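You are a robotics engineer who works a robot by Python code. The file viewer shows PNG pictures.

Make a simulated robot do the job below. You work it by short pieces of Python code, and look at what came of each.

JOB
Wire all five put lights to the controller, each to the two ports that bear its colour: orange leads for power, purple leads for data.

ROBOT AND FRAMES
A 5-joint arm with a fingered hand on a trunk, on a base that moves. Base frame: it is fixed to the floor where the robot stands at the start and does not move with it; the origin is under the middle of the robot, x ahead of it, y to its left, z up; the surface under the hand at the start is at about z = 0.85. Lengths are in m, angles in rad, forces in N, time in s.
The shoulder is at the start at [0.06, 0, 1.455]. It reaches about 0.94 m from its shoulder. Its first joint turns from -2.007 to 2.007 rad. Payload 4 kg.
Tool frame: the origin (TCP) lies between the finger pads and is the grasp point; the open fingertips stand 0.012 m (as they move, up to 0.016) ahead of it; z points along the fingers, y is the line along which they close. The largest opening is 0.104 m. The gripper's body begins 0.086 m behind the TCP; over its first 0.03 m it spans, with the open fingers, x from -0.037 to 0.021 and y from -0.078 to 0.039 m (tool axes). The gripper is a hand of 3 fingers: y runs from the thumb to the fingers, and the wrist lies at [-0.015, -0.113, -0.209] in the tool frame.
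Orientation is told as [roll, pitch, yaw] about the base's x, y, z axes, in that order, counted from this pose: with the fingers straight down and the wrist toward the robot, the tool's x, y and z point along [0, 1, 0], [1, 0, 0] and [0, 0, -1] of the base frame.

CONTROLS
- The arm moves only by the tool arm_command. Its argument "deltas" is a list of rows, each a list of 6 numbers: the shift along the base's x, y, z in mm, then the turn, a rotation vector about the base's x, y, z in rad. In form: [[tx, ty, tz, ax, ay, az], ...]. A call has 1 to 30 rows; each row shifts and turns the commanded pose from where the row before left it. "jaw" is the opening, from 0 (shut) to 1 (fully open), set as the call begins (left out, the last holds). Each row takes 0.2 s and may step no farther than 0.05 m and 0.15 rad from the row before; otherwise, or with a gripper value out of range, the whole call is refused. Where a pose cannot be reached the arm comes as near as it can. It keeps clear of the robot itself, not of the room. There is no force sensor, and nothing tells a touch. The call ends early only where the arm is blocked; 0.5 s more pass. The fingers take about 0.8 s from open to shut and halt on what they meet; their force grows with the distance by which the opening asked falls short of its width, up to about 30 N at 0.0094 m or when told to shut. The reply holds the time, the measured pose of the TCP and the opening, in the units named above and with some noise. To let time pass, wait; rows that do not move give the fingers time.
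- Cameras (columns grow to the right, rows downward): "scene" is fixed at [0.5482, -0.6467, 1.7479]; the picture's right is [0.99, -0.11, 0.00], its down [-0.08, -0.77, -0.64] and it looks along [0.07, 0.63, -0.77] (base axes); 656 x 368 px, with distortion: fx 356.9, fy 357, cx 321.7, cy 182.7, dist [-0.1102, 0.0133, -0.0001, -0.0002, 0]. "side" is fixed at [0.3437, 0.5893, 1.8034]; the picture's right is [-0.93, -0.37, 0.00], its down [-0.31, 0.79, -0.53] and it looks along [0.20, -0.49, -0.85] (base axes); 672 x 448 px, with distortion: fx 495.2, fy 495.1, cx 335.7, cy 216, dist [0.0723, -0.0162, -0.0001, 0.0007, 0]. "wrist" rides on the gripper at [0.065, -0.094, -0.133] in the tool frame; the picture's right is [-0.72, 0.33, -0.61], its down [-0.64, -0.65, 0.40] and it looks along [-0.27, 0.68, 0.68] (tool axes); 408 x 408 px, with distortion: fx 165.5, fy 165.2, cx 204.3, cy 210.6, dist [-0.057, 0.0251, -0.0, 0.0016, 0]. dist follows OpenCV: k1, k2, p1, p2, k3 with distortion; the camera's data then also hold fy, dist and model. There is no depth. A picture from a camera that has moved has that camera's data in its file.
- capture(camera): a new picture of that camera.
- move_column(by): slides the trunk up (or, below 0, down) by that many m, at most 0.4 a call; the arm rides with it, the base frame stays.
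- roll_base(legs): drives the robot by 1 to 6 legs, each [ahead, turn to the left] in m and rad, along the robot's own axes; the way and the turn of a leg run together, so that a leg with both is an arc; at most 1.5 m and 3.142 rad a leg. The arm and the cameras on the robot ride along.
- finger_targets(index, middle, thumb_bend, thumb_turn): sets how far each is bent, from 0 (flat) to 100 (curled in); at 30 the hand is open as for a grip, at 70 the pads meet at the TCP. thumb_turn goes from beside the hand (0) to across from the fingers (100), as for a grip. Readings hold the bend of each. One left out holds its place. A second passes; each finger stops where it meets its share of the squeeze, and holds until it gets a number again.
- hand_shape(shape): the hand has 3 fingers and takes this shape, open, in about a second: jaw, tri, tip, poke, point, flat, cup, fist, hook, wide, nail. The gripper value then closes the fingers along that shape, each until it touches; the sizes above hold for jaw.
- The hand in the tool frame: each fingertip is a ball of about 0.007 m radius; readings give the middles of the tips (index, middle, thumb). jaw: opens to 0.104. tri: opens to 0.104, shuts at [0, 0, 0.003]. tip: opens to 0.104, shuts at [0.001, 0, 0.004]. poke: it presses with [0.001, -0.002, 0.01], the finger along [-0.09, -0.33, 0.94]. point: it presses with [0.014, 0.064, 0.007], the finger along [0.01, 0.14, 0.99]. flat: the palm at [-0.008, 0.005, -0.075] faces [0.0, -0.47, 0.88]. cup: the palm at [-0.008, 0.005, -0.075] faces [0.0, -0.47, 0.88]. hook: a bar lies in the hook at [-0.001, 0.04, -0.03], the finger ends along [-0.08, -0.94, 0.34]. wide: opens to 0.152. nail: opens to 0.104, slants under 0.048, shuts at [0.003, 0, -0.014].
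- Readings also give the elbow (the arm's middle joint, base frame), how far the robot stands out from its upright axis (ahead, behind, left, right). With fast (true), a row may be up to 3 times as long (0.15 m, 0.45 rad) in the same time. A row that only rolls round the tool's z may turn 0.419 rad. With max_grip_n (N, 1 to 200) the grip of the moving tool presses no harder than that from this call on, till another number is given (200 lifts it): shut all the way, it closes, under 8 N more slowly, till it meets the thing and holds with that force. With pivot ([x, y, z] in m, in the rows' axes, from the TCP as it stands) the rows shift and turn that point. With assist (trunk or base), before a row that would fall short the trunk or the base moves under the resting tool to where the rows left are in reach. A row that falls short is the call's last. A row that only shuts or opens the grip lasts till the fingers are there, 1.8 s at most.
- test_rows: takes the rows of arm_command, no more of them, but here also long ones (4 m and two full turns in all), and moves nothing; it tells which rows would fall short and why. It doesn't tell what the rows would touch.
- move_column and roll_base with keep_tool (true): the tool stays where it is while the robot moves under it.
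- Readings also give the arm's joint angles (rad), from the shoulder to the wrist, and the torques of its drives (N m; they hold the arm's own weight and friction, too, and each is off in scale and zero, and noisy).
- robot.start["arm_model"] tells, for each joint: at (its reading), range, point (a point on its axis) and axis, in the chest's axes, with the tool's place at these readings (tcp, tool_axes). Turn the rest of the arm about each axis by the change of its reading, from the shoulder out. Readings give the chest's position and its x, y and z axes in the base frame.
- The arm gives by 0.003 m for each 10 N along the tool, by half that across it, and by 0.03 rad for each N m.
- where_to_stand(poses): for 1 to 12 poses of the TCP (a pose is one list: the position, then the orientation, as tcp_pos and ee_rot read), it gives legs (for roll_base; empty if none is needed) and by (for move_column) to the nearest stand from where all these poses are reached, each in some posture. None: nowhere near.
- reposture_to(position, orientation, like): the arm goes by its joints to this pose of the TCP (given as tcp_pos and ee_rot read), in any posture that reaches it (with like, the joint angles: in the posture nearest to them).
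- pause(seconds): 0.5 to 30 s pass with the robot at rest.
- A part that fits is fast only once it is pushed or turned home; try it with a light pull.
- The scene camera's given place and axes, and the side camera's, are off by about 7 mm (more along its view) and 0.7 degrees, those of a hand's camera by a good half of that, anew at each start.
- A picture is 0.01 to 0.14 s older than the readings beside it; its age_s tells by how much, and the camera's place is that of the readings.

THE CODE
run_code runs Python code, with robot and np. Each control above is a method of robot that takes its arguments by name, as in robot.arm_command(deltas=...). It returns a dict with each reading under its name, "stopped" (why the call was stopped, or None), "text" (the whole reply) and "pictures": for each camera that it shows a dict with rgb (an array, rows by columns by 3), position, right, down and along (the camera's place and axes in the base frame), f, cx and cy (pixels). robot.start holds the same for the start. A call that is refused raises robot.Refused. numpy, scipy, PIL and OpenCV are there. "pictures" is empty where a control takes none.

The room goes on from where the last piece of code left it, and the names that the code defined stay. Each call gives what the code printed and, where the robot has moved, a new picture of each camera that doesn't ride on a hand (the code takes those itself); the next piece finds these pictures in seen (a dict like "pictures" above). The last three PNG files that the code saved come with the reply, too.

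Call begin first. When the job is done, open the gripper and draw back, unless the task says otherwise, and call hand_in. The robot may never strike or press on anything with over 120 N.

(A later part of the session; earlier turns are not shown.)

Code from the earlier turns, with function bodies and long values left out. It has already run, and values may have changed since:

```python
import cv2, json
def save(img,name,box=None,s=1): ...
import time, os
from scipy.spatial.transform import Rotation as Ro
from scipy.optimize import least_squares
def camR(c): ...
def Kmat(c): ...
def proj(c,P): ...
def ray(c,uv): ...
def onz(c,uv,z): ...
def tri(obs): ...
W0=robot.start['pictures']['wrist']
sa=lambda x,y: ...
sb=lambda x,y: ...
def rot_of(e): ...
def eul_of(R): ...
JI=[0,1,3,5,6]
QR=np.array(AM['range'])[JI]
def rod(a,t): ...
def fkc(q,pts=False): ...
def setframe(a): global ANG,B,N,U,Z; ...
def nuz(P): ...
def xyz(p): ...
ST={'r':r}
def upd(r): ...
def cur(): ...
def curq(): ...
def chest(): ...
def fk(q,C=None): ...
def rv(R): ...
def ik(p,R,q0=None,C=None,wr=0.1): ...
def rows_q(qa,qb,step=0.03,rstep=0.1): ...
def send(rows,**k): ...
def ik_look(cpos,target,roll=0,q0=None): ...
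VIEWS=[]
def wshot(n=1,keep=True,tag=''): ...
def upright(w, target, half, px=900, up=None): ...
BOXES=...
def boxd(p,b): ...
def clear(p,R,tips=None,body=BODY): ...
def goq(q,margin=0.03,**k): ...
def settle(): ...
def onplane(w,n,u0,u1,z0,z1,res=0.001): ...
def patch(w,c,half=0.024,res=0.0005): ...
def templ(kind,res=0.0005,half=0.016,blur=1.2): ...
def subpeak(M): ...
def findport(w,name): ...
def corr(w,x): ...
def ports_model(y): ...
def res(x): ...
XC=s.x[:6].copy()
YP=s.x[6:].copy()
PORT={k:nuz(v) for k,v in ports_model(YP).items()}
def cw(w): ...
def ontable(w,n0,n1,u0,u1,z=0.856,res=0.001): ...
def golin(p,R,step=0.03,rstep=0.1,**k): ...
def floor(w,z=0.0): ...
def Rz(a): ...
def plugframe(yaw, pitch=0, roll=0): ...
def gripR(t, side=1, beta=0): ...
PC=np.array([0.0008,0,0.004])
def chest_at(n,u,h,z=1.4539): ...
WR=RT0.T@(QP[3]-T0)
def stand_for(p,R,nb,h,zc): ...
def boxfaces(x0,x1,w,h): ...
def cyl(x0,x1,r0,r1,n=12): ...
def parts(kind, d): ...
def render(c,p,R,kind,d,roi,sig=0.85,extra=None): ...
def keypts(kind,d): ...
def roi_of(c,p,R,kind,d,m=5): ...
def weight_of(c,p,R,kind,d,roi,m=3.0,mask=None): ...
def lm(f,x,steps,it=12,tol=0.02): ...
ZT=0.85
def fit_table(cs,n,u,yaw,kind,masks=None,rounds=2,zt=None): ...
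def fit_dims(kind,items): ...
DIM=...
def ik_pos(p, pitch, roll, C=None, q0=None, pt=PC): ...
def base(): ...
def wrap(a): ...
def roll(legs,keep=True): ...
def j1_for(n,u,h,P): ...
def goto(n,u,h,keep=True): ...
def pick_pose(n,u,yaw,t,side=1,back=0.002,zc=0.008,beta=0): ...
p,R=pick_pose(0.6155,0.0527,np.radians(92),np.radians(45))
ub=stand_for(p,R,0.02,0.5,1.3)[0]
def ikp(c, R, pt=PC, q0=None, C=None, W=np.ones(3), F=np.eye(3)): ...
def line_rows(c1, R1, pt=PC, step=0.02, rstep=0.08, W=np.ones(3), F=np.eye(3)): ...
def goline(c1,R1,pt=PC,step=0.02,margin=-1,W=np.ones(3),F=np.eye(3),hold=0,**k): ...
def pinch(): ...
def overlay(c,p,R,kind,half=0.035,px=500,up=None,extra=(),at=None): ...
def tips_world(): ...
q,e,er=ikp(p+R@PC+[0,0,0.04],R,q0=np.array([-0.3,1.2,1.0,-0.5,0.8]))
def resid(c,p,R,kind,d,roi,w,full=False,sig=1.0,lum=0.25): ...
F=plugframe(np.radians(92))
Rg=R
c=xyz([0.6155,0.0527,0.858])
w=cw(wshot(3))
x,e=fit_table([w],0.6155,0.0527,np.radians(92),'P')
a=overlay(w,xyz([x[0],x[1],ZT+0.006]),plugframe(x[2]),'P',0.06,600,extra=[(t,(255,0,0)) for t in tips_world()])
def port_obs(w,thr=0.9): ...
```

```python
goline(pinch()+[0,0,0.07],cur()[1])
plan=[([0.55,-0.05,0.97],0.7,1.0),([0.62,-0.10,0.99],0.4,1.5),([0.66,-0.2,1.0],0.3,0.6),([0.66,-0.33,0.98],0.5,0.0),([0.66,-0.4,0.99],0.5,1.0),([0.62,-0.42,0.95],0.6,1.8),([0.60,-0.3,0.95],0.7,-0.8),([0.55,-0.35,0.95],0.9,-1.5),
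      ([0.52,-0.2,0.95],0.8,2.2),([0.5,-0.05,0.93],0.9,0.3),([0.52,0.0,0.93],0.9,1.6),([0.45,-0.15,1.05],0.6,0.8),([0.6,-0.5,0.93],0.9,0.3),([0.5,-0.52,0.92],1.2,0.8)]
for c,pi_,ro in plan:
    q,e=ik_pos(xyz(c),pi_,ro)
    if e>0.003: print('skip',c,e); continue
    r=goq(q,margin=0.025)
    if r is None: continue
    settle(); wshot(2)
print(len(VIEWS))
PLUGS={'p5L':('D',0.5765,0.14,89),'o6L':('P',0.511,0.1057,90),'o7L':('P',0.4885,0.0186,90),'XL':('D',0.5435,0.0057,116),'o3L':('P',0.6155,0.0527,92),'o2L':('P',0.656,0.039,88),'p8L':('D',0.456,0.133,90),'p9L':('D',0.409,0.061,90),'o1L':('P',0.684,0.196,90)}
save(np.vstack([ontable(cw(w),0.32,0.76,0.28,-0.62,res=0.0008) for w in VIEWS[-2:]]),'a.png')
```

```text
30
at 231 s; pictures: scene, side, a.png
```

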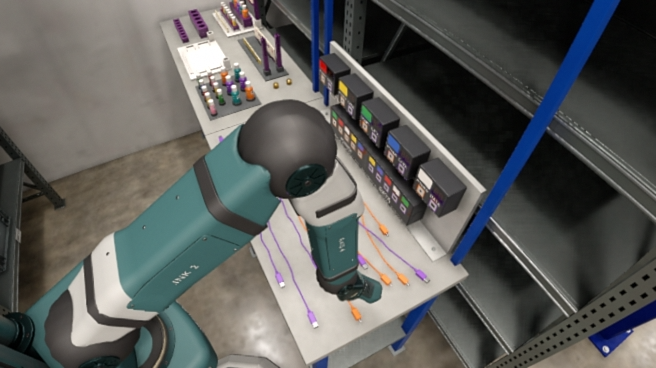

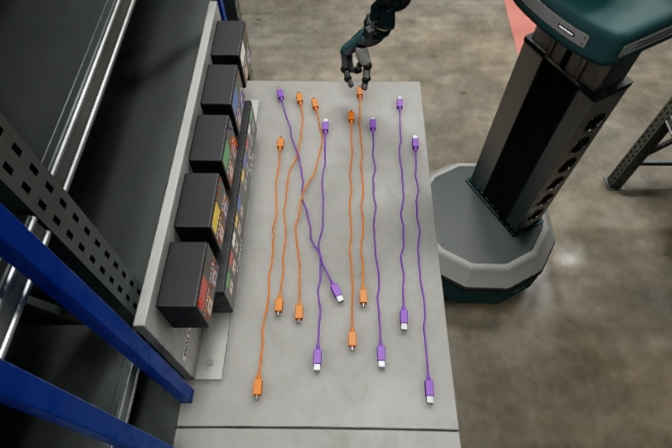

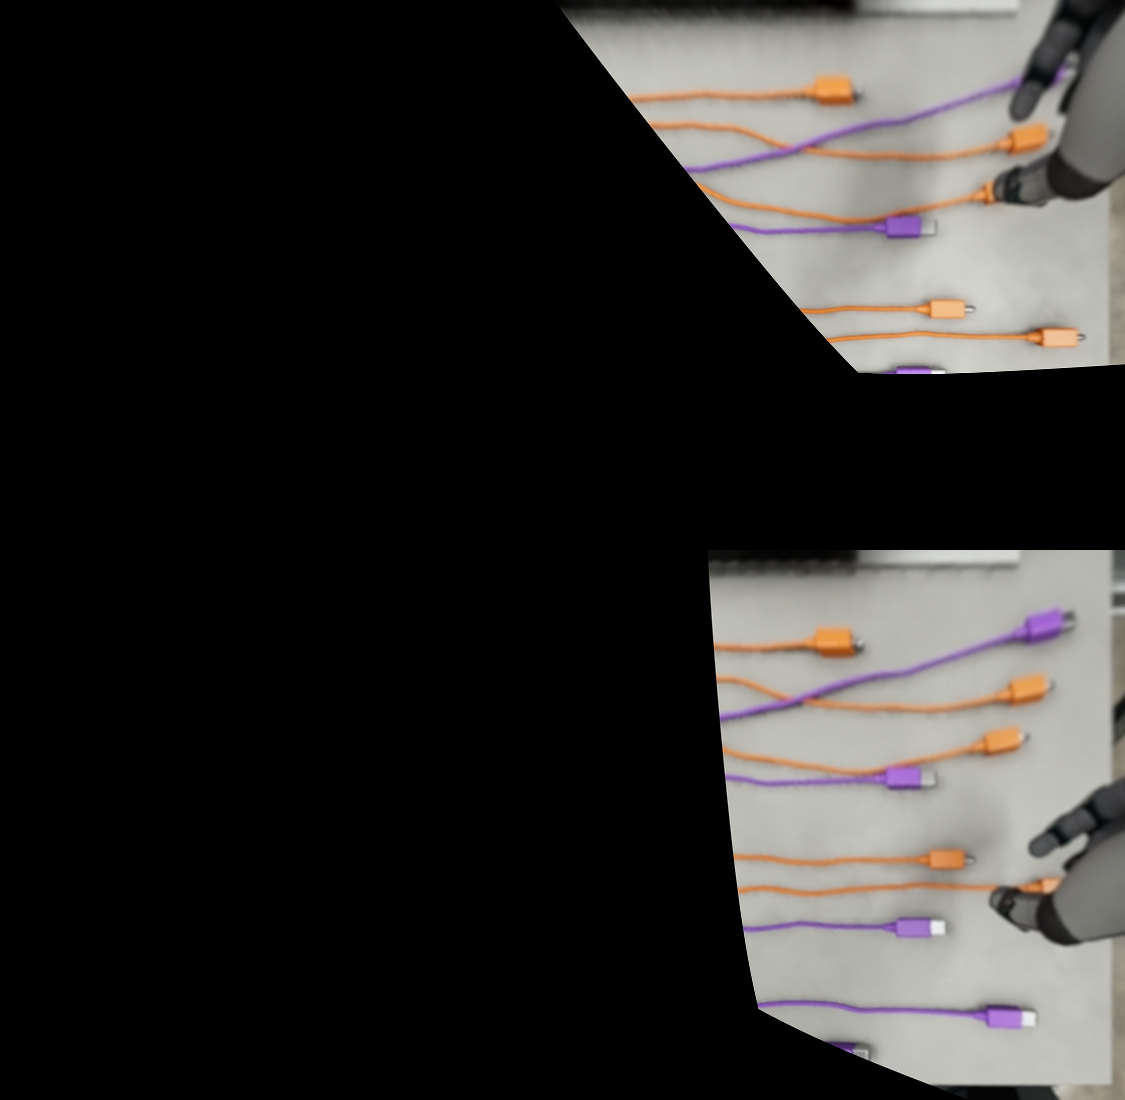

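```python
def px2(x,y): return 0.76-(y-550)*0.0008, 0.28-x*0.0008
for k,kind,x,y,yaw in [('o1R','P',834,642,-90),('XR','D',1045,626,-77),('o2R','P',1028,689,-79),('o3R','P',1003,741,-80),('p5R','D',904,778,-90),('o6R','P',948,859,-90),('o7R','P',1060,887,-90),('p8R','D',913,928,-90),('p9R','D',1005,1018,-90)]:
    PLUGS[k]=(kind,)+px2(x,y)+(yaw,)
# pixels that the hand covers in the wrist picture (a generous outline)
HM=np.zeros((408,408),np.uint8)
cv2.fillPoly(HM,[np.array([[180,250],[196,215],[225,188],[258,168],[300,178],[408,200],[408,408],[360,408],[345,325],[290,270],[235,287],[185,276]])],1)
def inview(c,P,m=12):
    d=P-c['position']; uv=proj(c,P)[0]
    if d@c['along']<0.45*np.linalg.norm(d) or uv.min()<m or uv.max()>407-m: return False
    return not HM[max(0,int(uv[1])-m):int(uv[1])+m,max(0,int(uv[0])-m):int(uv[0])+m].any()
t0=time.time(); OBS=[]; OBP=[]
for vi,w0 in enumerate(VIEWS):
    w=cw(w0)
    for k,uv,s,d in port_obs(w,0.92): OBS.append((vi,k,uv))
    for k,(kind,n,u,y) in PLUGS.items():
        P=xyz([n,u,0.856])
        if inview(w,P,16) and np.linalg.norm(P-w['position'])<0.3:
            x,e=fit_table([w],n,u,np.radians(y),kind)
            if e<0.6 and abs(x[2]-np.radians(y))<0.12: OBP.append((vi,k,proj(w,xyz([x[0],x[1],ZT+DIM[kind]['H']/2]))[0],x[2]))
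print(len(OBS),len(OBP),time.time()-t0)
```

```text
211 47 18.31851291656494
at 231 s; pictures: none, as the robot has not moved
```

```python
from scipy.sparse import lil_matrix
pk=sorted(set(o[1] for o in OBP)); nv=len(VIEWS)
def tool_of(w): return np.array(w['r']['tcp_pos']),rot_of(w['r']['ee_rot'])
# nominal mount, as the pictures give it
MP=np.mean([tool_of(w)[1].T@(w['position']-tool_of(w)[0]) for w in VIEWS],0)
MR=Ro.from_matrix([camR(w)@tool_of(w)[1] for w in VIEWS]).mean().as_matrix()
print(MP,np.std([tool_of(w)[1].T@(w['position']-tool_of(w)[0]) for w in VIEWS],0),np.std([rv(camR(w)@tool_of(w)[1]@MR.T) for w in VIEWS],0))
def src(w,a):
    p,R=tool_of(w); w2=dict(w); w2['position']=(1-a)*w['position']+a*(p+R@MP)
    Rc=camR(w); R2=Ro.from_rotvec(a*rv(MR@R.T@Rc.T)).as_matrix()@Rc; w2['right'],w2['down'],w2['along']=R2; return w2
def solve(a):
    VV=[src(w,a) for w in VIEWS]
    byv=[([o for o in OBS if o[0]==i],[o for o in OBP if o[0]==i]) for i in range(nv)]
    def res(x):
        Pm=ports_model(x[6:17]); pl=x[18:18+2*len(pk)].reshape(-1,2); dv=x[18+2*len(pk):].reshape(-1,6); out=[]
        for i in range(nv):
            c=corr(VV[i],x[:6]+dv[i]); A,Bq=byv[i]
            if A: out.append(((proj(c,[Pm[o[1]] for o in A])-[o[2] for o in A])/0.1).ravel())
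            if Bq: out.append(((proj(c,[xyz([*pl[pk.index(o[1])],x[17]+DIM[PLUGS[o[1]][0]]['H']/2]) for o in Bq])-[o[2] for o in Bq])/0.25).ravel())
            out.append(dv[i]/[0.0006,0.0006,0.0006,0.0015,0.0015,0.0015])
        return np.concatenate(out)
    x0=np.r_[XC,YP,0.85,np.array([PLUGS[k][1:3] for k in pk]).ravel(),np.zeros(6*nv)]
    s=least_squares(res,x0,loss='soft_l1',x_scale=0.001,max_nfev=12)
    dv=s.x[18+2*len(pk):].reshape(-1,6)
    print(a,s.cost,len(s.fun),s.x[:18],dv.std(0)*1000); print('  sd',np.sqrt(np.diag(np.linalg.inv(s.jac.T@s.jac)))[:18]*1000)
    return s
SOL={a:solve(a) for a in (0,0.5,1)}
print((SOL[0.5].x[18+2*len(pk):].reshape(-1,6)*1000).round(1))
```

```text
[ 0.0644 -0.0944 -0.1324] [0.0009 0.0012 0.0007] [0.0015 0.0012 0.0012]
0 688.3645410227655 696 [-0.0042 -0.0012 -0.006   0.0021 -0.0026  0.0014  0.3682  0.7467  0.7465  0.1193  0.1355  0.0501  1.0484  0.0298  0.0431 -0.211   0.9231  0.8508] [0.7239 0.5242 0.3412 0.173  0.2145 0.1039]
  sd [0.3208 0.2956 0.3909 0.7097 0.7154 0.5039 0.7223 0.5019 0.5006 0.6742 0.1562 0.0791 0.3421 0.6159 0.0526 0.5387 0.3775 0.6549]
0.5 531.1245965186802 696 [-0.0041 -0.0012 -0.0062  0.0021 -0.0024  0.0015  0.3681  0.7463  0.7463  0.1193  0.1354  0.05    1.0486  0.0299  0.0431 -0.2107  0.9232  0.851 ] [0.5932 0.4632 0.2511 0.1463 0.1721 0.1025]
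  sd [0.2903 0.2801 0.3633 0.6565 0.6554 0.4844 0.6745 0.4781 0.4762 0.6289 0.1559 0.0753 0.3125 0.5737 0.0522 0.5056 0.3512 0.6377]
1 865.7562371811077 696 [-0.0043 -0.0013 -0.0062  0.0021 -0.0031  0.0018  0.3683  0.7466  0.7465  0.1194  0.1354  0.0501  1.0486  0.0298  0.0431 -0.2108  0.9231  0.8509] [0.5015 0.5697 0.2573 0.1809 0.1606 0.0766]
  sd [0.3122 0.3193 0.3726 0.7598 0.7697 0.5493 0.7986 0.4954 0.4966 0.6894 0.1613 0.0845 0.3193 0.6463 0.0559 0.5902 0.3598 0.7257]
[[-0.8  0.2  0.   0.1  0.3  0. ]
 [-0.2  0.3  0.2  0.   0.1 -0. ]
 [-0.6  0.1 -0.2  0.   0.2 -0. ]
 [-0.7 -0.4 -0.6 -0.1  0.3 -0.1]
 [-0.4 -0.1  0.2 -0.   0.1 -0. ]
 [-0.6  0.7 -0.5  0.2  0.2  0.1]
 [-1.   0.2  0.2  0.   0.3 -0. ]
 [ 0.6  0.2 -0.   0.1 -0.1  0.1]
 [-0.1  0.8  0.2  0.2 -0.   0. ]
 [ 0.   0.5 -0.3  0.2  0.   0. ]
 [-0.4 -0.9 -0.2 -0.3  0.2 -0.2]
 [-0.1 -0.1 -0.4 -0.1 -0.1  0.2]
 [ 0.2 -0.2 -0.3 -0.1 -0.1  0.1]
 [-0.8 -0.3  0.  -0.1  0.3  0.2]
 [-0.1 -0.4 -0.3 -0.1  0.1  0.1]
 [ 0.4 -0.3 -0.6 -0.1 -0.1 -0.1]
 [ 0.4  0.1  0.1  0.  -0.1 -0.1]
 [ 1.  -0.3  0.1 -0.1 -0.2 -0.2]
 [ 0.7  0.3  0.1  0.1 -0.2  0.1]
 [ 0.7  1.1  0.2  0.3 -0.2  0. ]
 [ 1.2 -0.6  0.  -0.1 -0.3 -0.1]
 [ 0.1 -1.   0.1 -0.3 -0.  -0.2]
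 [-0.5  0.3  0.2  0.1  0.2 -0.1]
 [-0.7  0.4 -0.3  0.1  0.3 -0.1]
 [ 0.6 -0.2  0.1 -0.1 -0.2 -0.1]
 [-0.4  0.3  0.3  0.2  0.2 -0. ]
 [ 0.8 -0.4 -0.4 -0.2 -0.2 -0.1]
 [ 0.   0.1  0.   0.  -0.  -0. ]
 [ 0.8 -0.3 -0.2 -0.1 -0.1 -0.1]
 [ 0.4 -0.4 -0.1 -0.1 -0.1 -0.1]]
at 231 s; pictures: none, as the robot has not moved
```

```python
sx=SOL[0.5].x; XC=sx[:6].copy(); YP=sx[6:17].copy(); ZT=float(sx[17]); setframe(YP[0]); PORT={k:nuz(v) for k,v in ports_model(YP).items()}
for i,k in enumerate(pk): PLUGS[k]=(PLUGS[k][0],sx[18+2*i],sx[19+2*i],float(np.degrees(np.mean([o[3] for o in OBP if o[1]==k]))))
print({k:np.round(v[1:],4).tolist() for k,v in PLUGS.items()})
BOXES['table'][1][2]=ZT; BOXES['lights'][0][0]=0.7463; BOXES['ctrl'][0][0]=0.7463
def cw(w): return corr(src(w,0.5),XC)
def look(n=3,keep=True):
    settle(); return cw(wshot(n,keep))
goline(pinch()+[0,0,0.08],cur()[1])
kind,n,u,y=PLUGS['o3L']; y=np.radians(y); T=np.radians(45)
p,R=pick_pose(n,u,y,T); F=plugframe(y); c=p+R@PC
q,e,er=ikp(c-0.035*F[:,0]+[0,0,0.07],R,q0=np.array([-0.3,1.2,1.0,-0.5,0.8])); goq(q,margin=0.02)
goline(c-0.035*F[:,0]+[0,0,0.025],R); w=look()
x,e=fit_table([w],n,u,y,'P'); print(x,e,nuz(pinch()))
p,R=pick_pose(*x,T,zc=0.0085); c=p+R@PC
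goline(c+[0,0,0.016],R); goline(c+[0,0,0.004],R,step=0.006); settle(); print(nuz(pinch()-c),ST['r']['joint torques'])
goline(c,R,step=0.003); w=look(); print(nuz(pinch()-c),ST['r']['joint torques'],nuz(tips_world()),ST['r']['fingertips'])
a=overlay(w,xyz([x[0],x[1],ZT+0.006]),plugframe(x[2]),'P',0.04,600,extra=[(t,(255,0,0)) for t in tips_world()])
sd=robot.capture(camera='side')['pictures']['side']
save(np.hstack([a,upright(sd,c,0.07,600)]),'a.png')
```

```text
{'p5L': [0.5769, 0.1403, 89.0643], 'o6L': [0.5115, 0.1061, 89.8683], 'o7L': [0.4889, 0.0187, 89.7884], 'XL': [0.5439, 0.0059, 115.8846], 'o3L': [0.616, 0.0528, 91.4482], 'o2L': [0.6565, 0.0389, 87.9981], 'p8L': [0.4561, 0.133, 89.5556], 'p9L': [0.4093, 0.061, 87.5674], 'o1L': [0.684, 0.196, 90.0], 'o1R': [0.6865, -0.3871, -89.1986], 'XR': [0.6992, -0.556, -77.0], 'o2R': [0.6488, -0.5423, -77.7324], 'o3R': [0.6072, -0.5221, -77.69], 'p5R': [0.5776, -0.4431, -89.6401], 'o6R': [0.5128, -0.478, -89.7869], 'o7R': [0.4903, -0.5679, -90.5127], 'p8R': [0.4576, -0.4505, -89.8943], 'p9R': [0.3856, -0.5239, -92.4377]}
[0.6186 0.0535 1.618 ] 0.5512370914684547 [0.6186 0.0176 0.8857]
[0.0002 0.0012 0.0054] [-0.34, -25.17, 0.22, -6.51, 0.06, -0.98, 0.12]
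[-0.001   0.0002  0.0008] [-0.96, -23.1, 0.15, -4.91, 0.08, -0.55, 0.05] [[0.6393 0.052  0.8601]
 [0.6152 0.0091 0.8895]
 [0.5956 0.0509 0.8612]] [[0.0002, 0.0216, 0.0039], [-0.0089, -0.0039, -0.0466], [0.0015, -0.0221, 0.0033]]
at 243 s; pictures: scene, side, a.png
```

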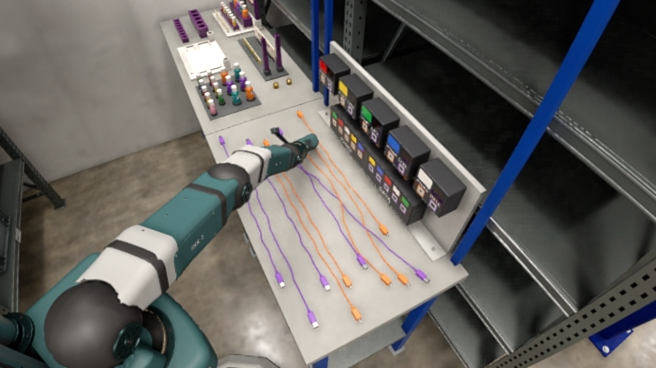

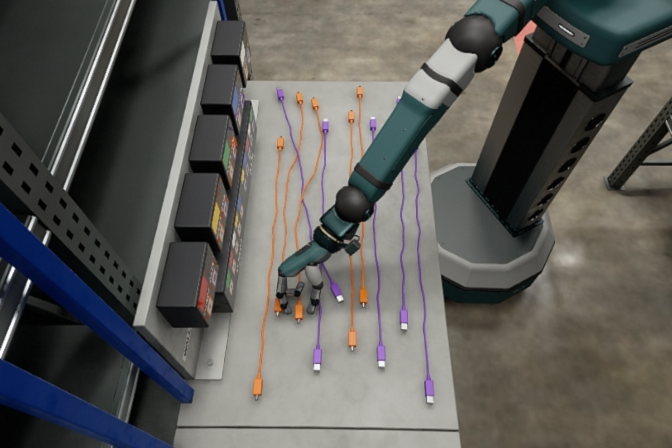

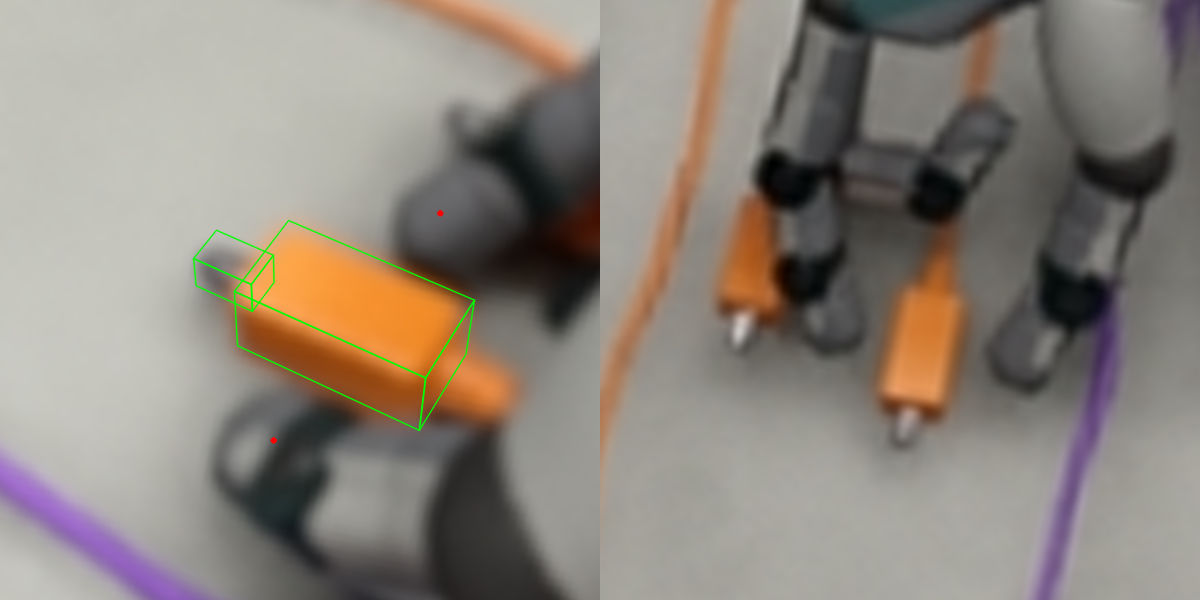

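```python
def rep(tag=''):
    r=ST['r']; print(tag,'pinch',nuz(pinch()),'w',r['gripper_width'],'tips',r['fingertips'][0],r['fingertips'][2],'tq',np.array(r['joint torques'])[JI])
send([[0,0,-1.5,0,0,0]]); settle(); rep(); print(nuz(tips_world()))
send([[0]*6]*3,jaw=0.0,max_grip_n=15); w=look(); rep('closed'); print(nuz(tips_world()))
a=overlay(w,xyz([x[0],x[1],ZT+0.006]),plugframe(x[2]),'P',0.04,600,extra=[(t,(255,0,0)) for t in tips_world()])
sd=robot.capture(camera='side')['pictures']['side']
save(np.hstack([a,upright(sd,c,0.05,600)]),'a.png')
WG=w
```

```text
pinch [0.6179 0.0536 0.8608] w 0.0275 tips [0.0002, 0.0216, 0.0039] [0.0005, -0.0211, 0.0032] tq [ -1.58 -20.24  -4.4   -0.22  -0.16]
[[0.6395 0.0539 0.8606]
 [0.6154 0.011  0.8899]
 [0.5968 0.0521 0.8611]]
closed pinch [0.6181 0.0526 0.8582] w 0.0134 tips [0.0014, 0.0119, 0.0032] [0.002, -0.0121, 0.0019] tq [  0.42 -20.45  -4.95  -0.08   0.  ]
[[0.63   0.0529 0.8593]
 [0.6165 0.0039 0.8927]
 [0.606  0.0515 0.8604]]
at 246 s; pictures: scene, side, a.png
```

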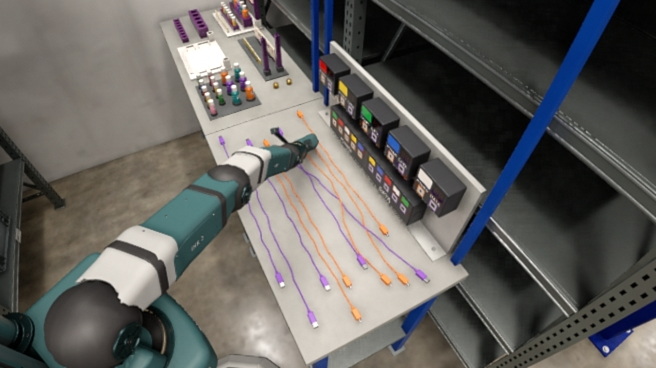

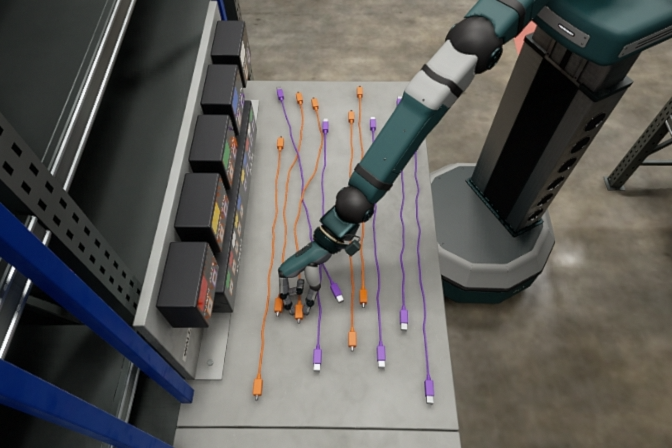

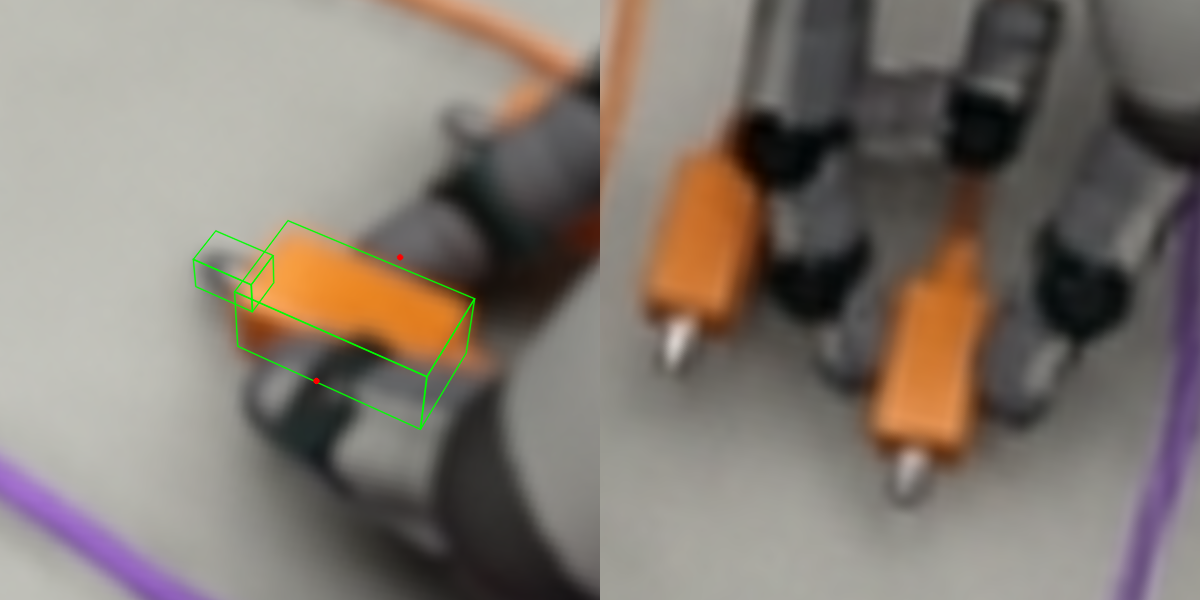

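```python
def hand_crop(w,s=7):
    return cv2.resize(np.asarray(w['rgb'],np.float32)[205:285,160:250],None,fx=s,fy=s,interpolation=cv2.INTER_CUBIC).clip(0,255)
send([[0,0,3,0,0,0]]*2+[[0,0,8,0,0,0]]*4); w1=look(); rep('lifted')
upd(robot.pause(seconds=5)); w2=look(); rep('later')
save(np.hstack([hand_crop(x_,6) for x_ in (WG,w1,w2)]),'a.png')
sd=robot.capture(camera='side')['pictures']['side']; sc=robot.capture(camera='scene')['pictures']['scene']
save(np.hstack([upright(sd,pinch(),0.08,500),upright(sc,pinch(),0.08,500)]),'b.png')
```

```text
lifted pinch [0.617  0.051  0.8942] w 0.0116 tips [-0.0002, 0.013, 0.0039] [0.0003, -0.013, 0.0036] tq [ -0.16 -25.36  -6.21  -1.05   0.13]
later pinch [0.617  0.051  0.8942] w 0.0121 tips [-0.0002, 0.013, 0.0039] [0.0017, -0.0121, 0.0034] tq [ -0.24 -25.53  -6.47  -1.03   0.07]
at 254 s; pictures: scene, side, a.png, b.png
```

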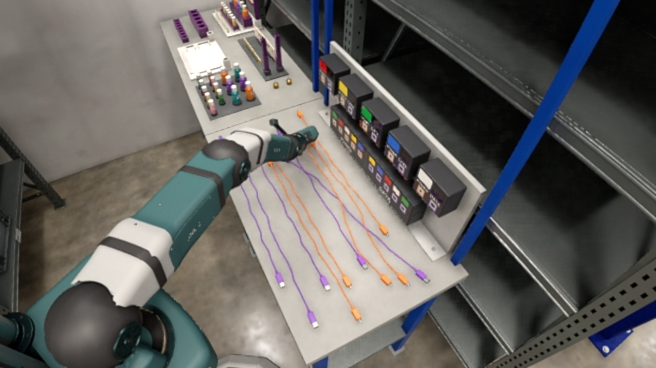

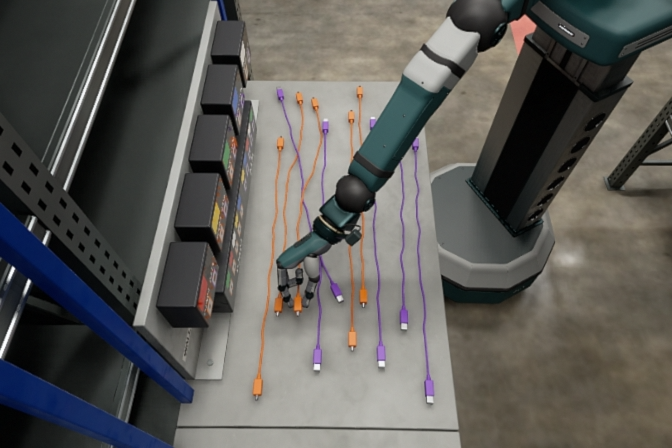

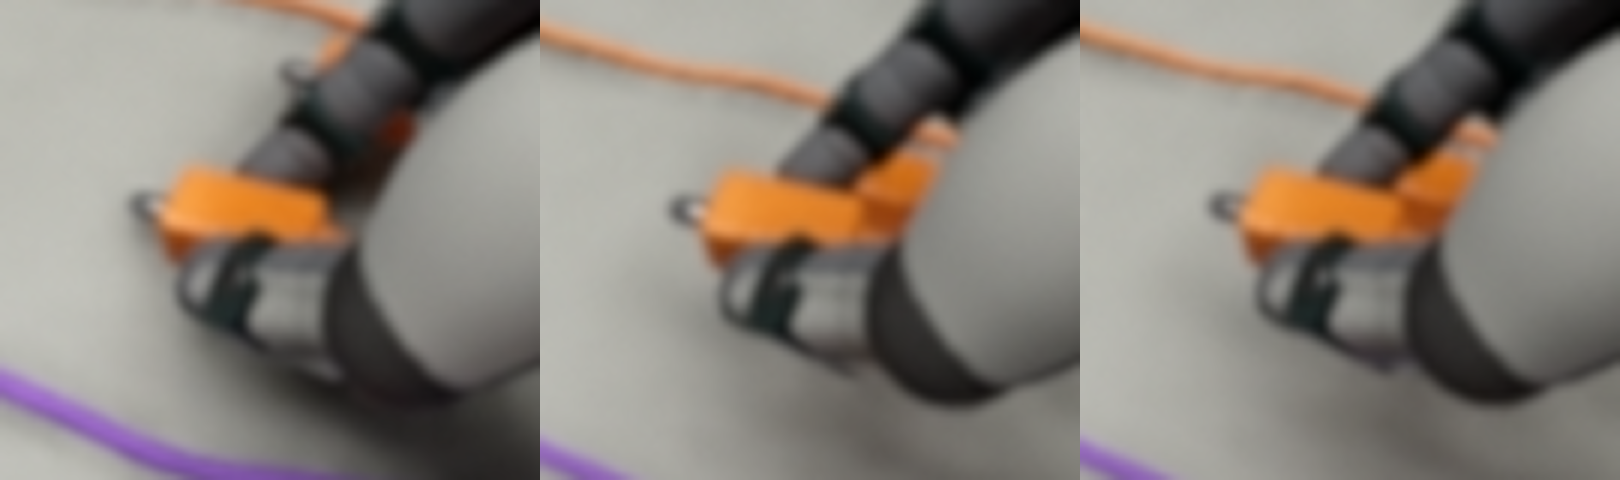

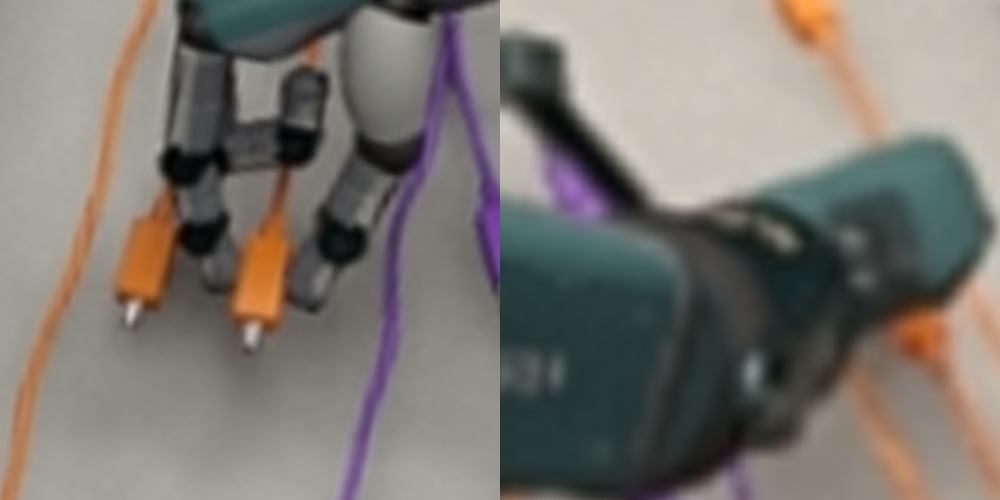

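```python
CAM0=corr({'position':MP,'right':MR[0],'down':MR[1],'along':MR[2],**{k:W0[k] for k in('f','fy','cx','cy','dist')}},XC)   # the wrist camera in the tool frame
def toolcam(w): c=dict(CAM0); c['rgb']=w['rgb']; return c
TM=np.zeros((408,408),np.uint8)
cv2.fillPoly(TM,[np.round((np.array([(165,262),(205,230),(260,222),(340,226),(355,185),(390,112),(470,50),(900,0),(900,600),(330,420),(170,325)])/6+[159.6,204.6])*16).astype(np.int32)],1,8,4)
def thumb_mask(w,kind):
    I=np.asarray(w['rgb'],np.float32); ch=(I[...,0]-I[...,2]) if kind=='P' else ((I[...,0]+I[...,2])/2-I[...,1])*2
    return TM.astype(np.float32)
def fit_hand(w,kind,g0,sp=(0.004,0.0008,0.0012),sr=(0.08,0.08,0.08),g=None,mask=None,lum=0.2,rounds=2,k=0.35):
    # g = (p,R): plug in the tool frame; g0 is the prior
    c=toolcam(w); d=DIM[kind]; p0,R0_=g0; mask=thumb_mask(w,kind) if mask is None else mask
    pose=lambda x:(p0+R0_@x[:3],R0_@Ro.from_rotvec(x[3:]).as_matrix())
    x=np.zeros(6) if g is None else np.r_[R0_.T@(g[0]-p0),rv(R0_.T@g[1])]; sg=np.r_[sp,sr]
    for i in range(rounds):
        roi=roi_of(c,*pose(x),kind,d,7); wt=weight_of(c,*pose(x),kind,d,roi,4 if i==0 else 3,mask)
        x,e,H=lm(lambda x:np.r_[k*resid(c,*pose(x),kind,d,roi,wt,lum=lum),x/sg],x,[0.0003]*3+[0.02]*3)
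    sd=np.sqrt(np.diag(np.linalg.inv(H)))*([0.3]*3+[1.146]*3)
    return pose(x),x*([1000]*3+[57.3]*3),e/k,sd
def show_hand(w,g,kind,px=450,half=0.03,extra=()):
    return overlay(toolcam(w),g[0],g[1],kind,half,px,up=g[1][:,2],extra=extra)
def tool_from_cam(c):
    R=camR(c).T@camR(CAM0); return c['position']-R@CAM0['position'],R
xg,e=fit_table([WG],*x,'P',masks=[TM.astype(np.float32)]); print(xg,e)
pt,Rt=tool_from_cam(WG); G0=(Rt.T@(xyz([xg[0],xg[1],ZT+0.0059])-pt),Rt.T@plugframe(xg[2])); print(G0[0],np.degrees(rv(G0[1]@gripR(T))), G0[1].T@(G0[0]-PC))
out=[]
for w_ in (WG,w1,w2):
    g,dx,e,sd=fit_hand(w_,'P',G0); print(dx,e,sd); out.append(show_hand(w_,g,'P'))
save(np.hstack(out),'a.png')
```

```text
[0.6176 0.0529 1.6304] 0.45189197729133107
[0.0006 0.0003 0.0056] [ 1.1875  0.3167 -0.5966] [ 0.001  -0.0004 -0.0013]
[ 0.0432 -0.1425 -0.209   2.0262  1.362  -0.8928] 0.4075115448124399 [0.3825 0.5733 0.7518 2.532  2.4233 1.9946]
[-0.469   0.4964 -0.6591  1.3553  0.3766  0.7741] 0.5658678236774781 [0.4043 0.5937 0.7871 3.0442 2.8414 2.3561]
[-0.2667  0.3787 -0.3298  2.3926 -0.261   0.0537] 0.5762771074896088 [0.4024 0.5804 0.765  2.8142 2.8494 2.3529]
at 254 s; pictures: a.png
```

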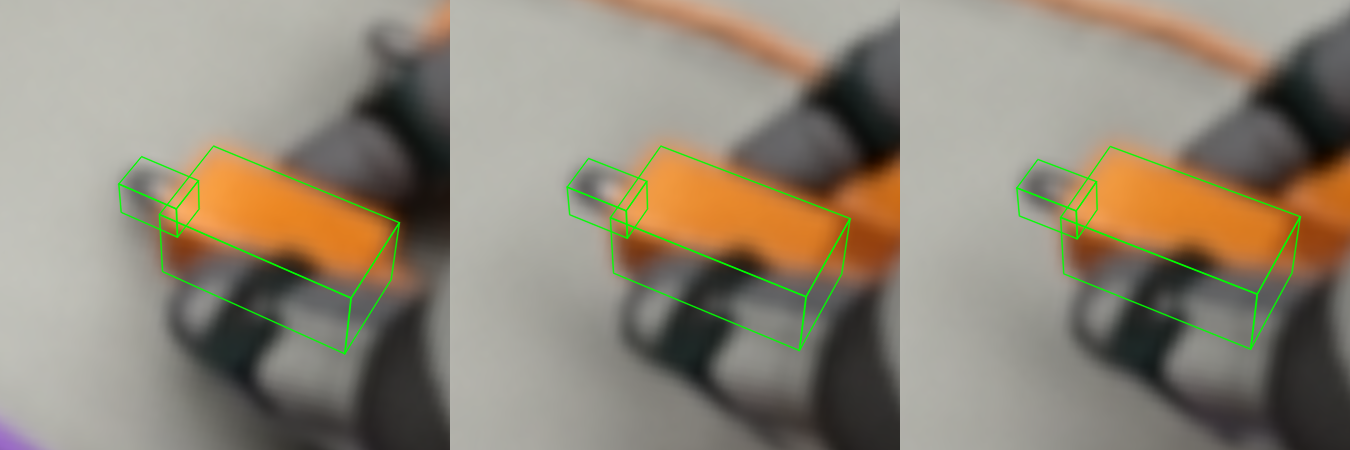

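```python
print(nuz(onz(seen['scene'],[[62,183],[120,162]],0.0)))
G=g
def tipvec(kind): return np.array([DIM[kind]['L']/2+DIM[kind]['tl'],0,0])
def insert_pose(name,G,gap=0.0,roll=0.0):
    kind=name[1]; F=plugframe(0,0,roll); R=F@G[1].T; tip=xyz(PORT[name]-[gap,0,0]); pt=G[0]+G[1]@tipvec(kind)
    return tip-R@pt,R,pt
for ro in (0,15,30):
    p,R,pt=insert_pose('CP_blue',G,0,np.radians(ro)); print(ro,np.round(stand_for(p,R,0.02,-0.5,1.3),3),clear(p,R))
def carry_pose(n,u,z,ro=None):
    ro=curq()[4] if ro is None else ro
    q,e=ik_pos(xyz([n,u,z]),np.pi/2,ro)
    if e>0.002: raise RuntimeError('carry pose out of reach %.3f'%e)
    p,R=fk(q); return goline(xyz([n,u,z]),R,margin=0.02,step=0.025)
t0=time.time()
goline(pinch()+xyz([-0.02,-0.06,0.05]),cur()[1]); carry_pose(0.52,-0.12,0.96); rep()
w=look(); g,dx,e,sd=fit_hand(w,'P',G); print(dx,e); out=[show_hand(w,g,'P')]
print(goto(0.02,-0.12,-np.pi/2),base(),curq(),time.time()-t0)
save(np.hstack(out),'a.png')
```

```text
[[-0.6213  1.285   0.    ]
 [-0.218   1.2897 -0.    ]]
0 [ 0.589 -0.867  0.76   1.06 ] (np.float64(0.015), 'ctrl', 10)
15 [ 0.404 -0.722  0.656  1.088] (np.float64(0.015), 'ctrl', 10)
30 [ 0.183 -0.483  0.556  1.104] (np.float64(0.015), 'ctrl', 10)
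 pinch [ 0.5178 -0.1188  0.9607] w 0.0113 tips [-0.0002, 0.013, 0.0039] [0.0013, -0.0127, 0.0032] tq [  0.19 -24.22  -5.71  -0.22   0.12]
[ 0.7608  0.3931 -0.5086  1.4517 -5.8336 -0.5037] 0.8584588507344502
Traceback (most recent call last):
  File "code31", line 18, in <module>
    print(goto(0.02,-0.12,-np.pi/2),base(),curq(),time.time()-t0)
          ~~~~^^^^^^^^^^^^^^^^^^^^^
  File "code21", line 24, in goto
    if roll([[0,d]],keep)['stopped']: return False
       ~~~~^^^^^^^^^^^^^^
  File "code21", line 4, in roll
    r=upd(robot.roll_base(legs=[[float(a),float(b)] for a,b in legs],keep_tool=keep)); return r
          ~~~~~~~~~~~~~~~^^^^^^^^^^^^^^^^^^^^^^^^^^^^^^^^^^^^^^^^^^^^^^^^^^^^^^^^^^^
Refused: -3.143136965949412 is not a number from -3.14159 to 3.14159
at 280 s; pictures: scene, side
```

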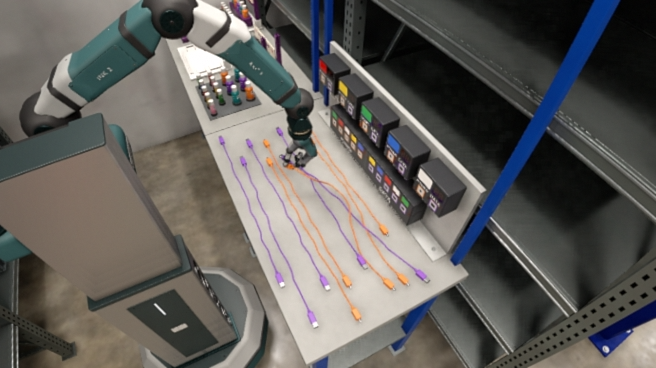

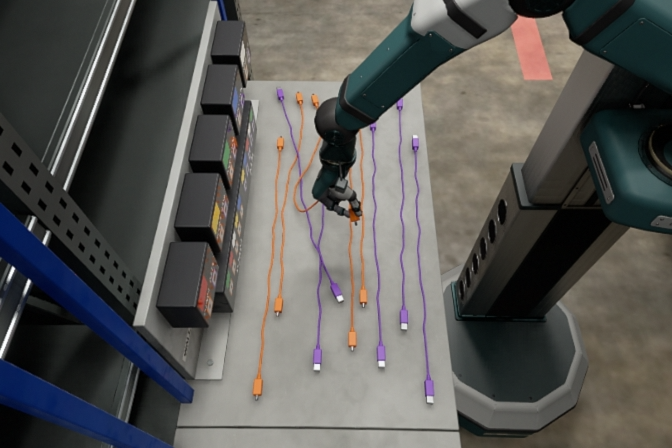

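```python
def roll(legs,keep=True):
    L=[]
    for a,b in legs:
        k=1 if abs(b)<3.0 else 2
        L+=[[float(a/k),float(b/k)]]*k
    return upd(robot.roll_base(legs=L,keep_tool=keep))
ROLL=np.radians(25)
p,R,pt=insert_pose('CP_blue',G,0.005,ROLL); ub=stand_for(p,R,0.02,-0.5,1.3)[0]; print(ub)
t0=time.time()
roll([[0,-np.pi/2-base()[2]]])
print(goto(0.02,ub,-0.5),base(),curq(),time.time()-t0)
w=look(); g,dx,e,sd=fit_hand(w,'P',G); print(dx,e); out.append(show_hand(w,g,'P'))
p,R,pt=insert_pose('CP_blue',G,0.08,ROLL); q,e,er=ikp(p+R@pt+[0,0,0.03],R,pt,q0=np.array([0,1.2,1,-0.5,0.7])); print(q,e,er,curq())
rows,P=rows_q(curq(),q); print([nuz(x_[0]).round(2) for x_ in P[::3]])
goq(q,margin=0.02)
w=look(); g,dx,e,sd=fit_hand(w,'P',G); print(dx,e); out.append(show_hand(w,g,'P'))
save(np.hstack(out),'a.png'); save(w['rgb'],'b.png',None,2)
```

```text
0.25653835022316956
True (np.float64(0.019956748054334495), np.float64(0.2587545906976257), np.float64(-0.46859996247506164)) [ 0.145  1.093  1.292  0.764 -0.391] 59.26401329040527
[ 0.9131  0.3422 -0.7584 -0.8216 -3.8473 -2.3346] 0.8522150653626265
[ 0.1713  1.1017  1.5501 -0.2165  1.3673] 4.011886587541862e-06 [-0.0304  0.0085 -0.028 ] [ 0.145  1.093  1.292  0.764 -0.391]
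[array([ 0.52, -0.08,  0.96]), array([ 0.54, -0.09,  0.95]), array([ 0.56, -0.09,  0.94]), array([ 0.58, -0.1 ,  0.93]), array([ 0.6 , -0.11,  0.93]), array([ 0.62, -0.12,  0.94]), array([ 0.63, -0.13,  0.95])]
[ 0.6384 -0.1327  0.0982 -0.3224 -1.0371 -3.0627] 0.5404409503894341
at 330 s; pictures: scene, side, a.png, b.png
```

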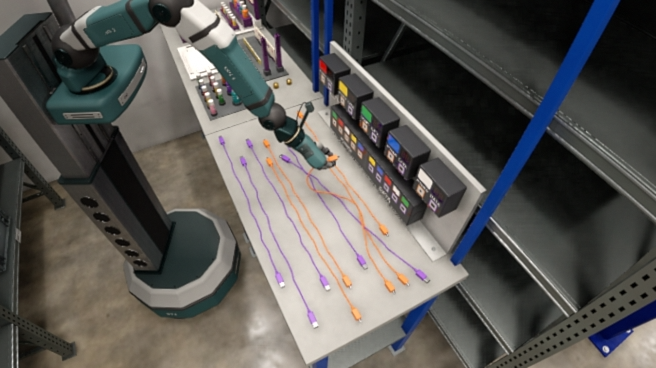

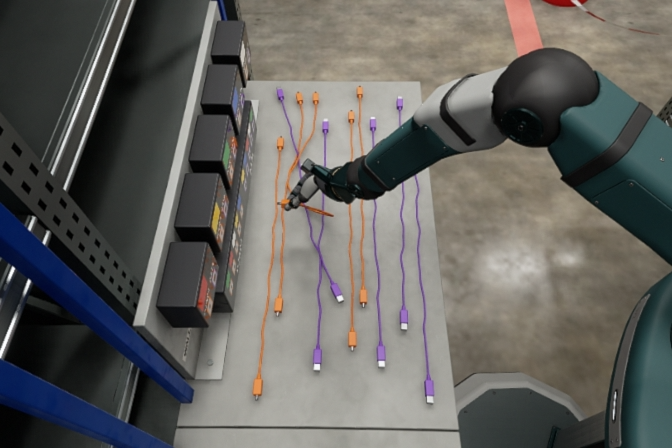

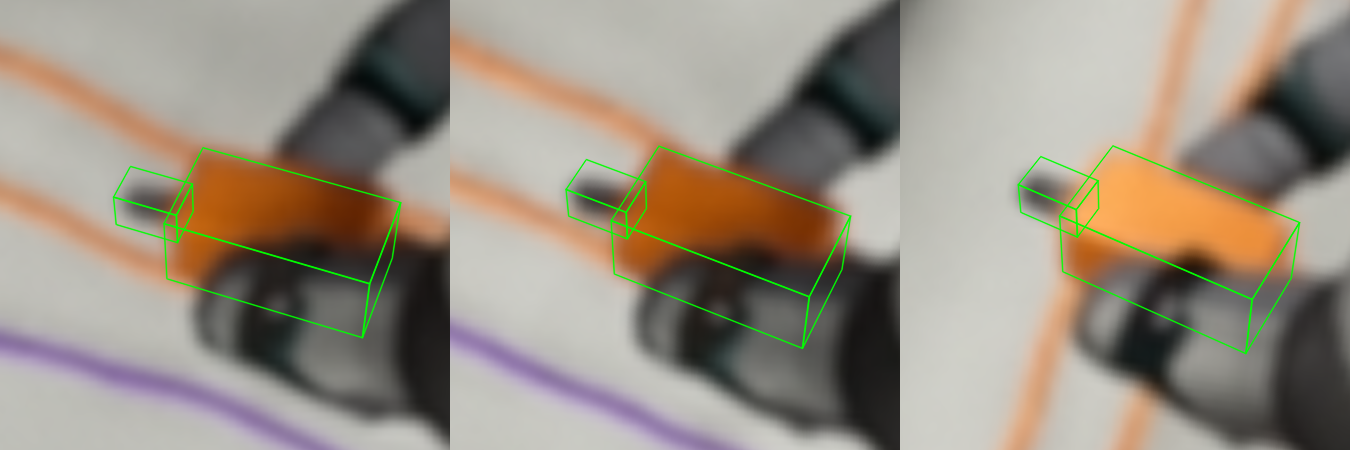

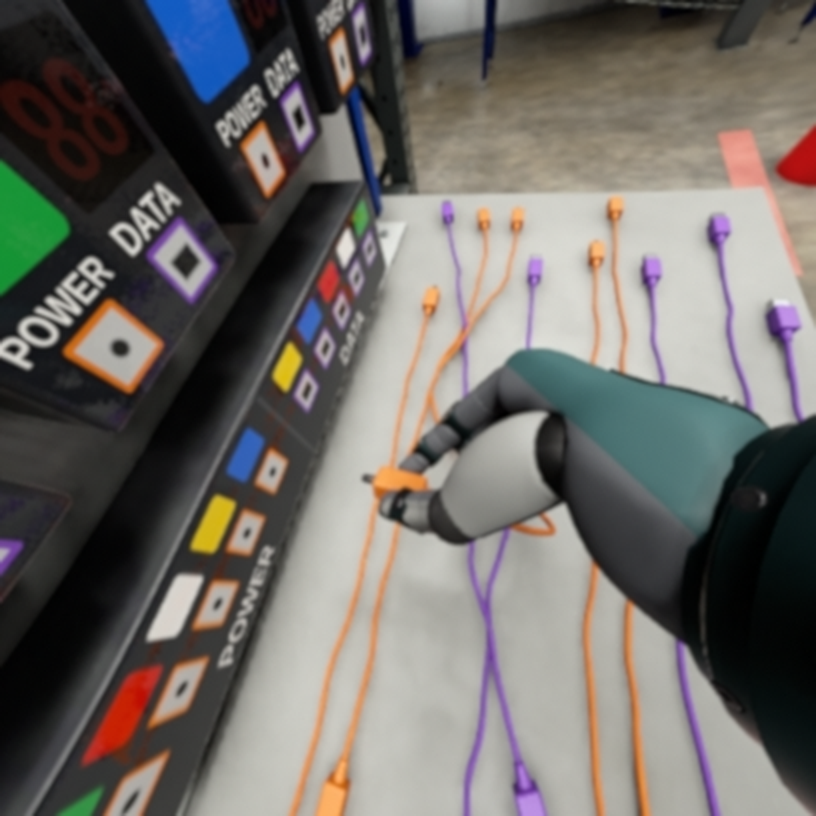

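```python
def findport(w,name,half=0.022):
    c=PORT[name]; im,ok=patch(w,c,half)
    if not ok: return None
    # blur the template as the camera would at this slant
    P=xyz(c); J=(proj(w,[P-U*0.001,P-Z*0.001])-proj(w,P)).T      # px per mm
    Ji=np.linalg.inv(J); C=Ji@Ji.T*1.0**2/0.25
    g=np.arange(-16,17); X,Y=np.meshgrid(g,g); Ci=np.linalg.inv(C+0.3*np.eye(2)); K=np.exp(-0.5*(Ci[0,0]*X*X+2*Ci[0,1]*X*Y+Ci[1,1]*Y*Y)); K/=K.sum()
    Tm=cv2.filter2D(TPS[name[1]],-1,K.astype(np.float32),borderType=cv2.BORDER_REPLICATE)
    M=cv2.matchTemplate(im,Tm,cv2.TM_CCOEFF_NORMED); i,j,s=subpeak(M); o=(M.shape[0]-1)/2
    return c+np.array([0,-(i-o)*0.0005,-(j-o)*0.0005]),s
TPS={k:templ(k,blur=0.3) for k in 'PD'}
USED=set()
def localize(w,thr=0.9,skip=(),verbose=False):
    ob=[o for o in port_obs(w,thr) if o[0] not in USED and o[0] not in skip]
    if len(ob)<2: return w,len(ob),0
    P=xyz([PORT[o[0]] for o in ob]); uv=np.array([o[1] for o in ob])
    sg=0.12+0.0002*165/((P-w['position'])@w['along'])
    f=lambda x:np.r_[((proj(corr(w,x),P)-uv)/sg[:,None]).ravel(),x/[0.0007,0.0007,0.0007,0.002,0.002,0.002]]
    s=least_squares(f,np.zeros(6),loss='soft_l1',x_scale=0.001); w2=corr(w,s.x); e=proj(w2,P)-uv
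    if verbose: print(s.x*1000,[(o[0],e[i].round(2).tolist()) for i,o in enumerate(ob)])
    return w2,len(ob),float(np.sqrt(np.mean(e**2)))
def plug_world(w,G):
    p,R=tool_from_cam(w); return p+R@G[0],R@G[1]
def state(w,G,name):
    p,R=plug_world(w,G); tip=nuz(p+R@tipvec(name[1]))-PORT[name]; Fr=B@R
    ang=np.degrees([np.arctan2(Fr[1,0],Fr[0,0]),np.arcsin(Fr[2,0]),np.arctan2(Fr[2,1],Fr[2,2])])
    return tip*1000,ang
def port_lines(name):
    c=PORT[name]; sq=lambda a,b:xyz(c+np.array([[0,a,b],[0,-a,b],[0,-a,-b],[0,a,-b]]))
    a=np.arange(16)*np.pi/8
    hole=sq(0.0068,0.0042) if name[1]=='D' else xyz(c+0.0033*np.c_[0*a,np.cos(a),np.sin(a)])
    return [(sq(0.0138,0.0138),(0,255,255)),(hole,(255,0,0))]
def show_port(w,G,name,px=520,half=0.03):
    p,R=plug_world(w,G); return overlay(w,p,R,name[1],half,px,up=Z,extra=port_lines(name),at=xyz(PORT[name]-[0.01,0,0]))
w2,k,e=localize(w,verbose=True); print(k,e)
G=g; print(state(w2,G,'CP_blue'))
WI=np.array([0.2,1,1]); FI=plugframe(0)
p,R,pt=insert_pose('CP_blue',G,0.02,ROLL)
goline(p+R@pt,R,pt,step=0.015,W=WI,F=FI,margin=0.01)
w=look(); w,k,e=localize(w,verbose=True); g,dx,e2,sd=fit_hand(w,'P',G); print(dx,e2); print(state(w,g,'CP_blue'))
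save(np.hstack([show_port(w,g,'CP_blue',700,0.04),cv2.resize(w['rgb'],(700,700))]),'a.png')
```

```text
[-0.9867 -0.5533 -0.5239  0.1861  0.3664 -0.0069] [('LP_green', [-0.29, -0.06]), ('LD_green', [-0.15, -0.23]), ('LP_blue', [-0.04, -0.08]), ('LD_blue', [-0.03, -0.09]), ('LP_white', [0.04, 0.08]), ('CP_red', [0.08, -0.08]), ('CP_white', [0.04, -0.06]), ('CP_yellow', [0.03, -0.04]), ('CP_blue', [0.04, -0.0]), ('CD_yellow', [-0.01, 0.09]), ('CD_blue', [0.01, 0.07]), ('CD_red', [0.03, 0.11]), ('CD_white', [-0.01, 0.08]), ('CD_green', [0.02, 0.05])]
14 0.09330827937614923
(array([-78.3354,  -2.2855,  29.8048]), array([-4.8334, -1.3164, 23.1172]))
[-0.6222 -0.519  -0.2809 -0.0858  0.7202 -0.0715] [('LP_green', [-0.23, 0.06]), ('LD_green', [-0.08, -0.37]), ('LP_blue', [0.09, -0.12]), ('CP_white', [0.07, -0.13]), ('CP_yellow', [0.07, -0.07]), ('CP_blue', [0.07, -0.12]), ('CD_yellow', [-0.07, 0.21]), ('CD_blue', [-0.05, 0.15]), ('CD_red', [-0.02, 0.06]), ('CD_white', [-0.02, 0.15])]
[ 0.6258 -0.0822 -0.0986 -2.3514  0.1212  0.0124] 0.4191574822541164
(array([-17.2447,  -1.4081,   1.2647]), array([-0.1804, -0.1078, 17.919 ]))
at 332 s; pictures: scene, side, a.png
```

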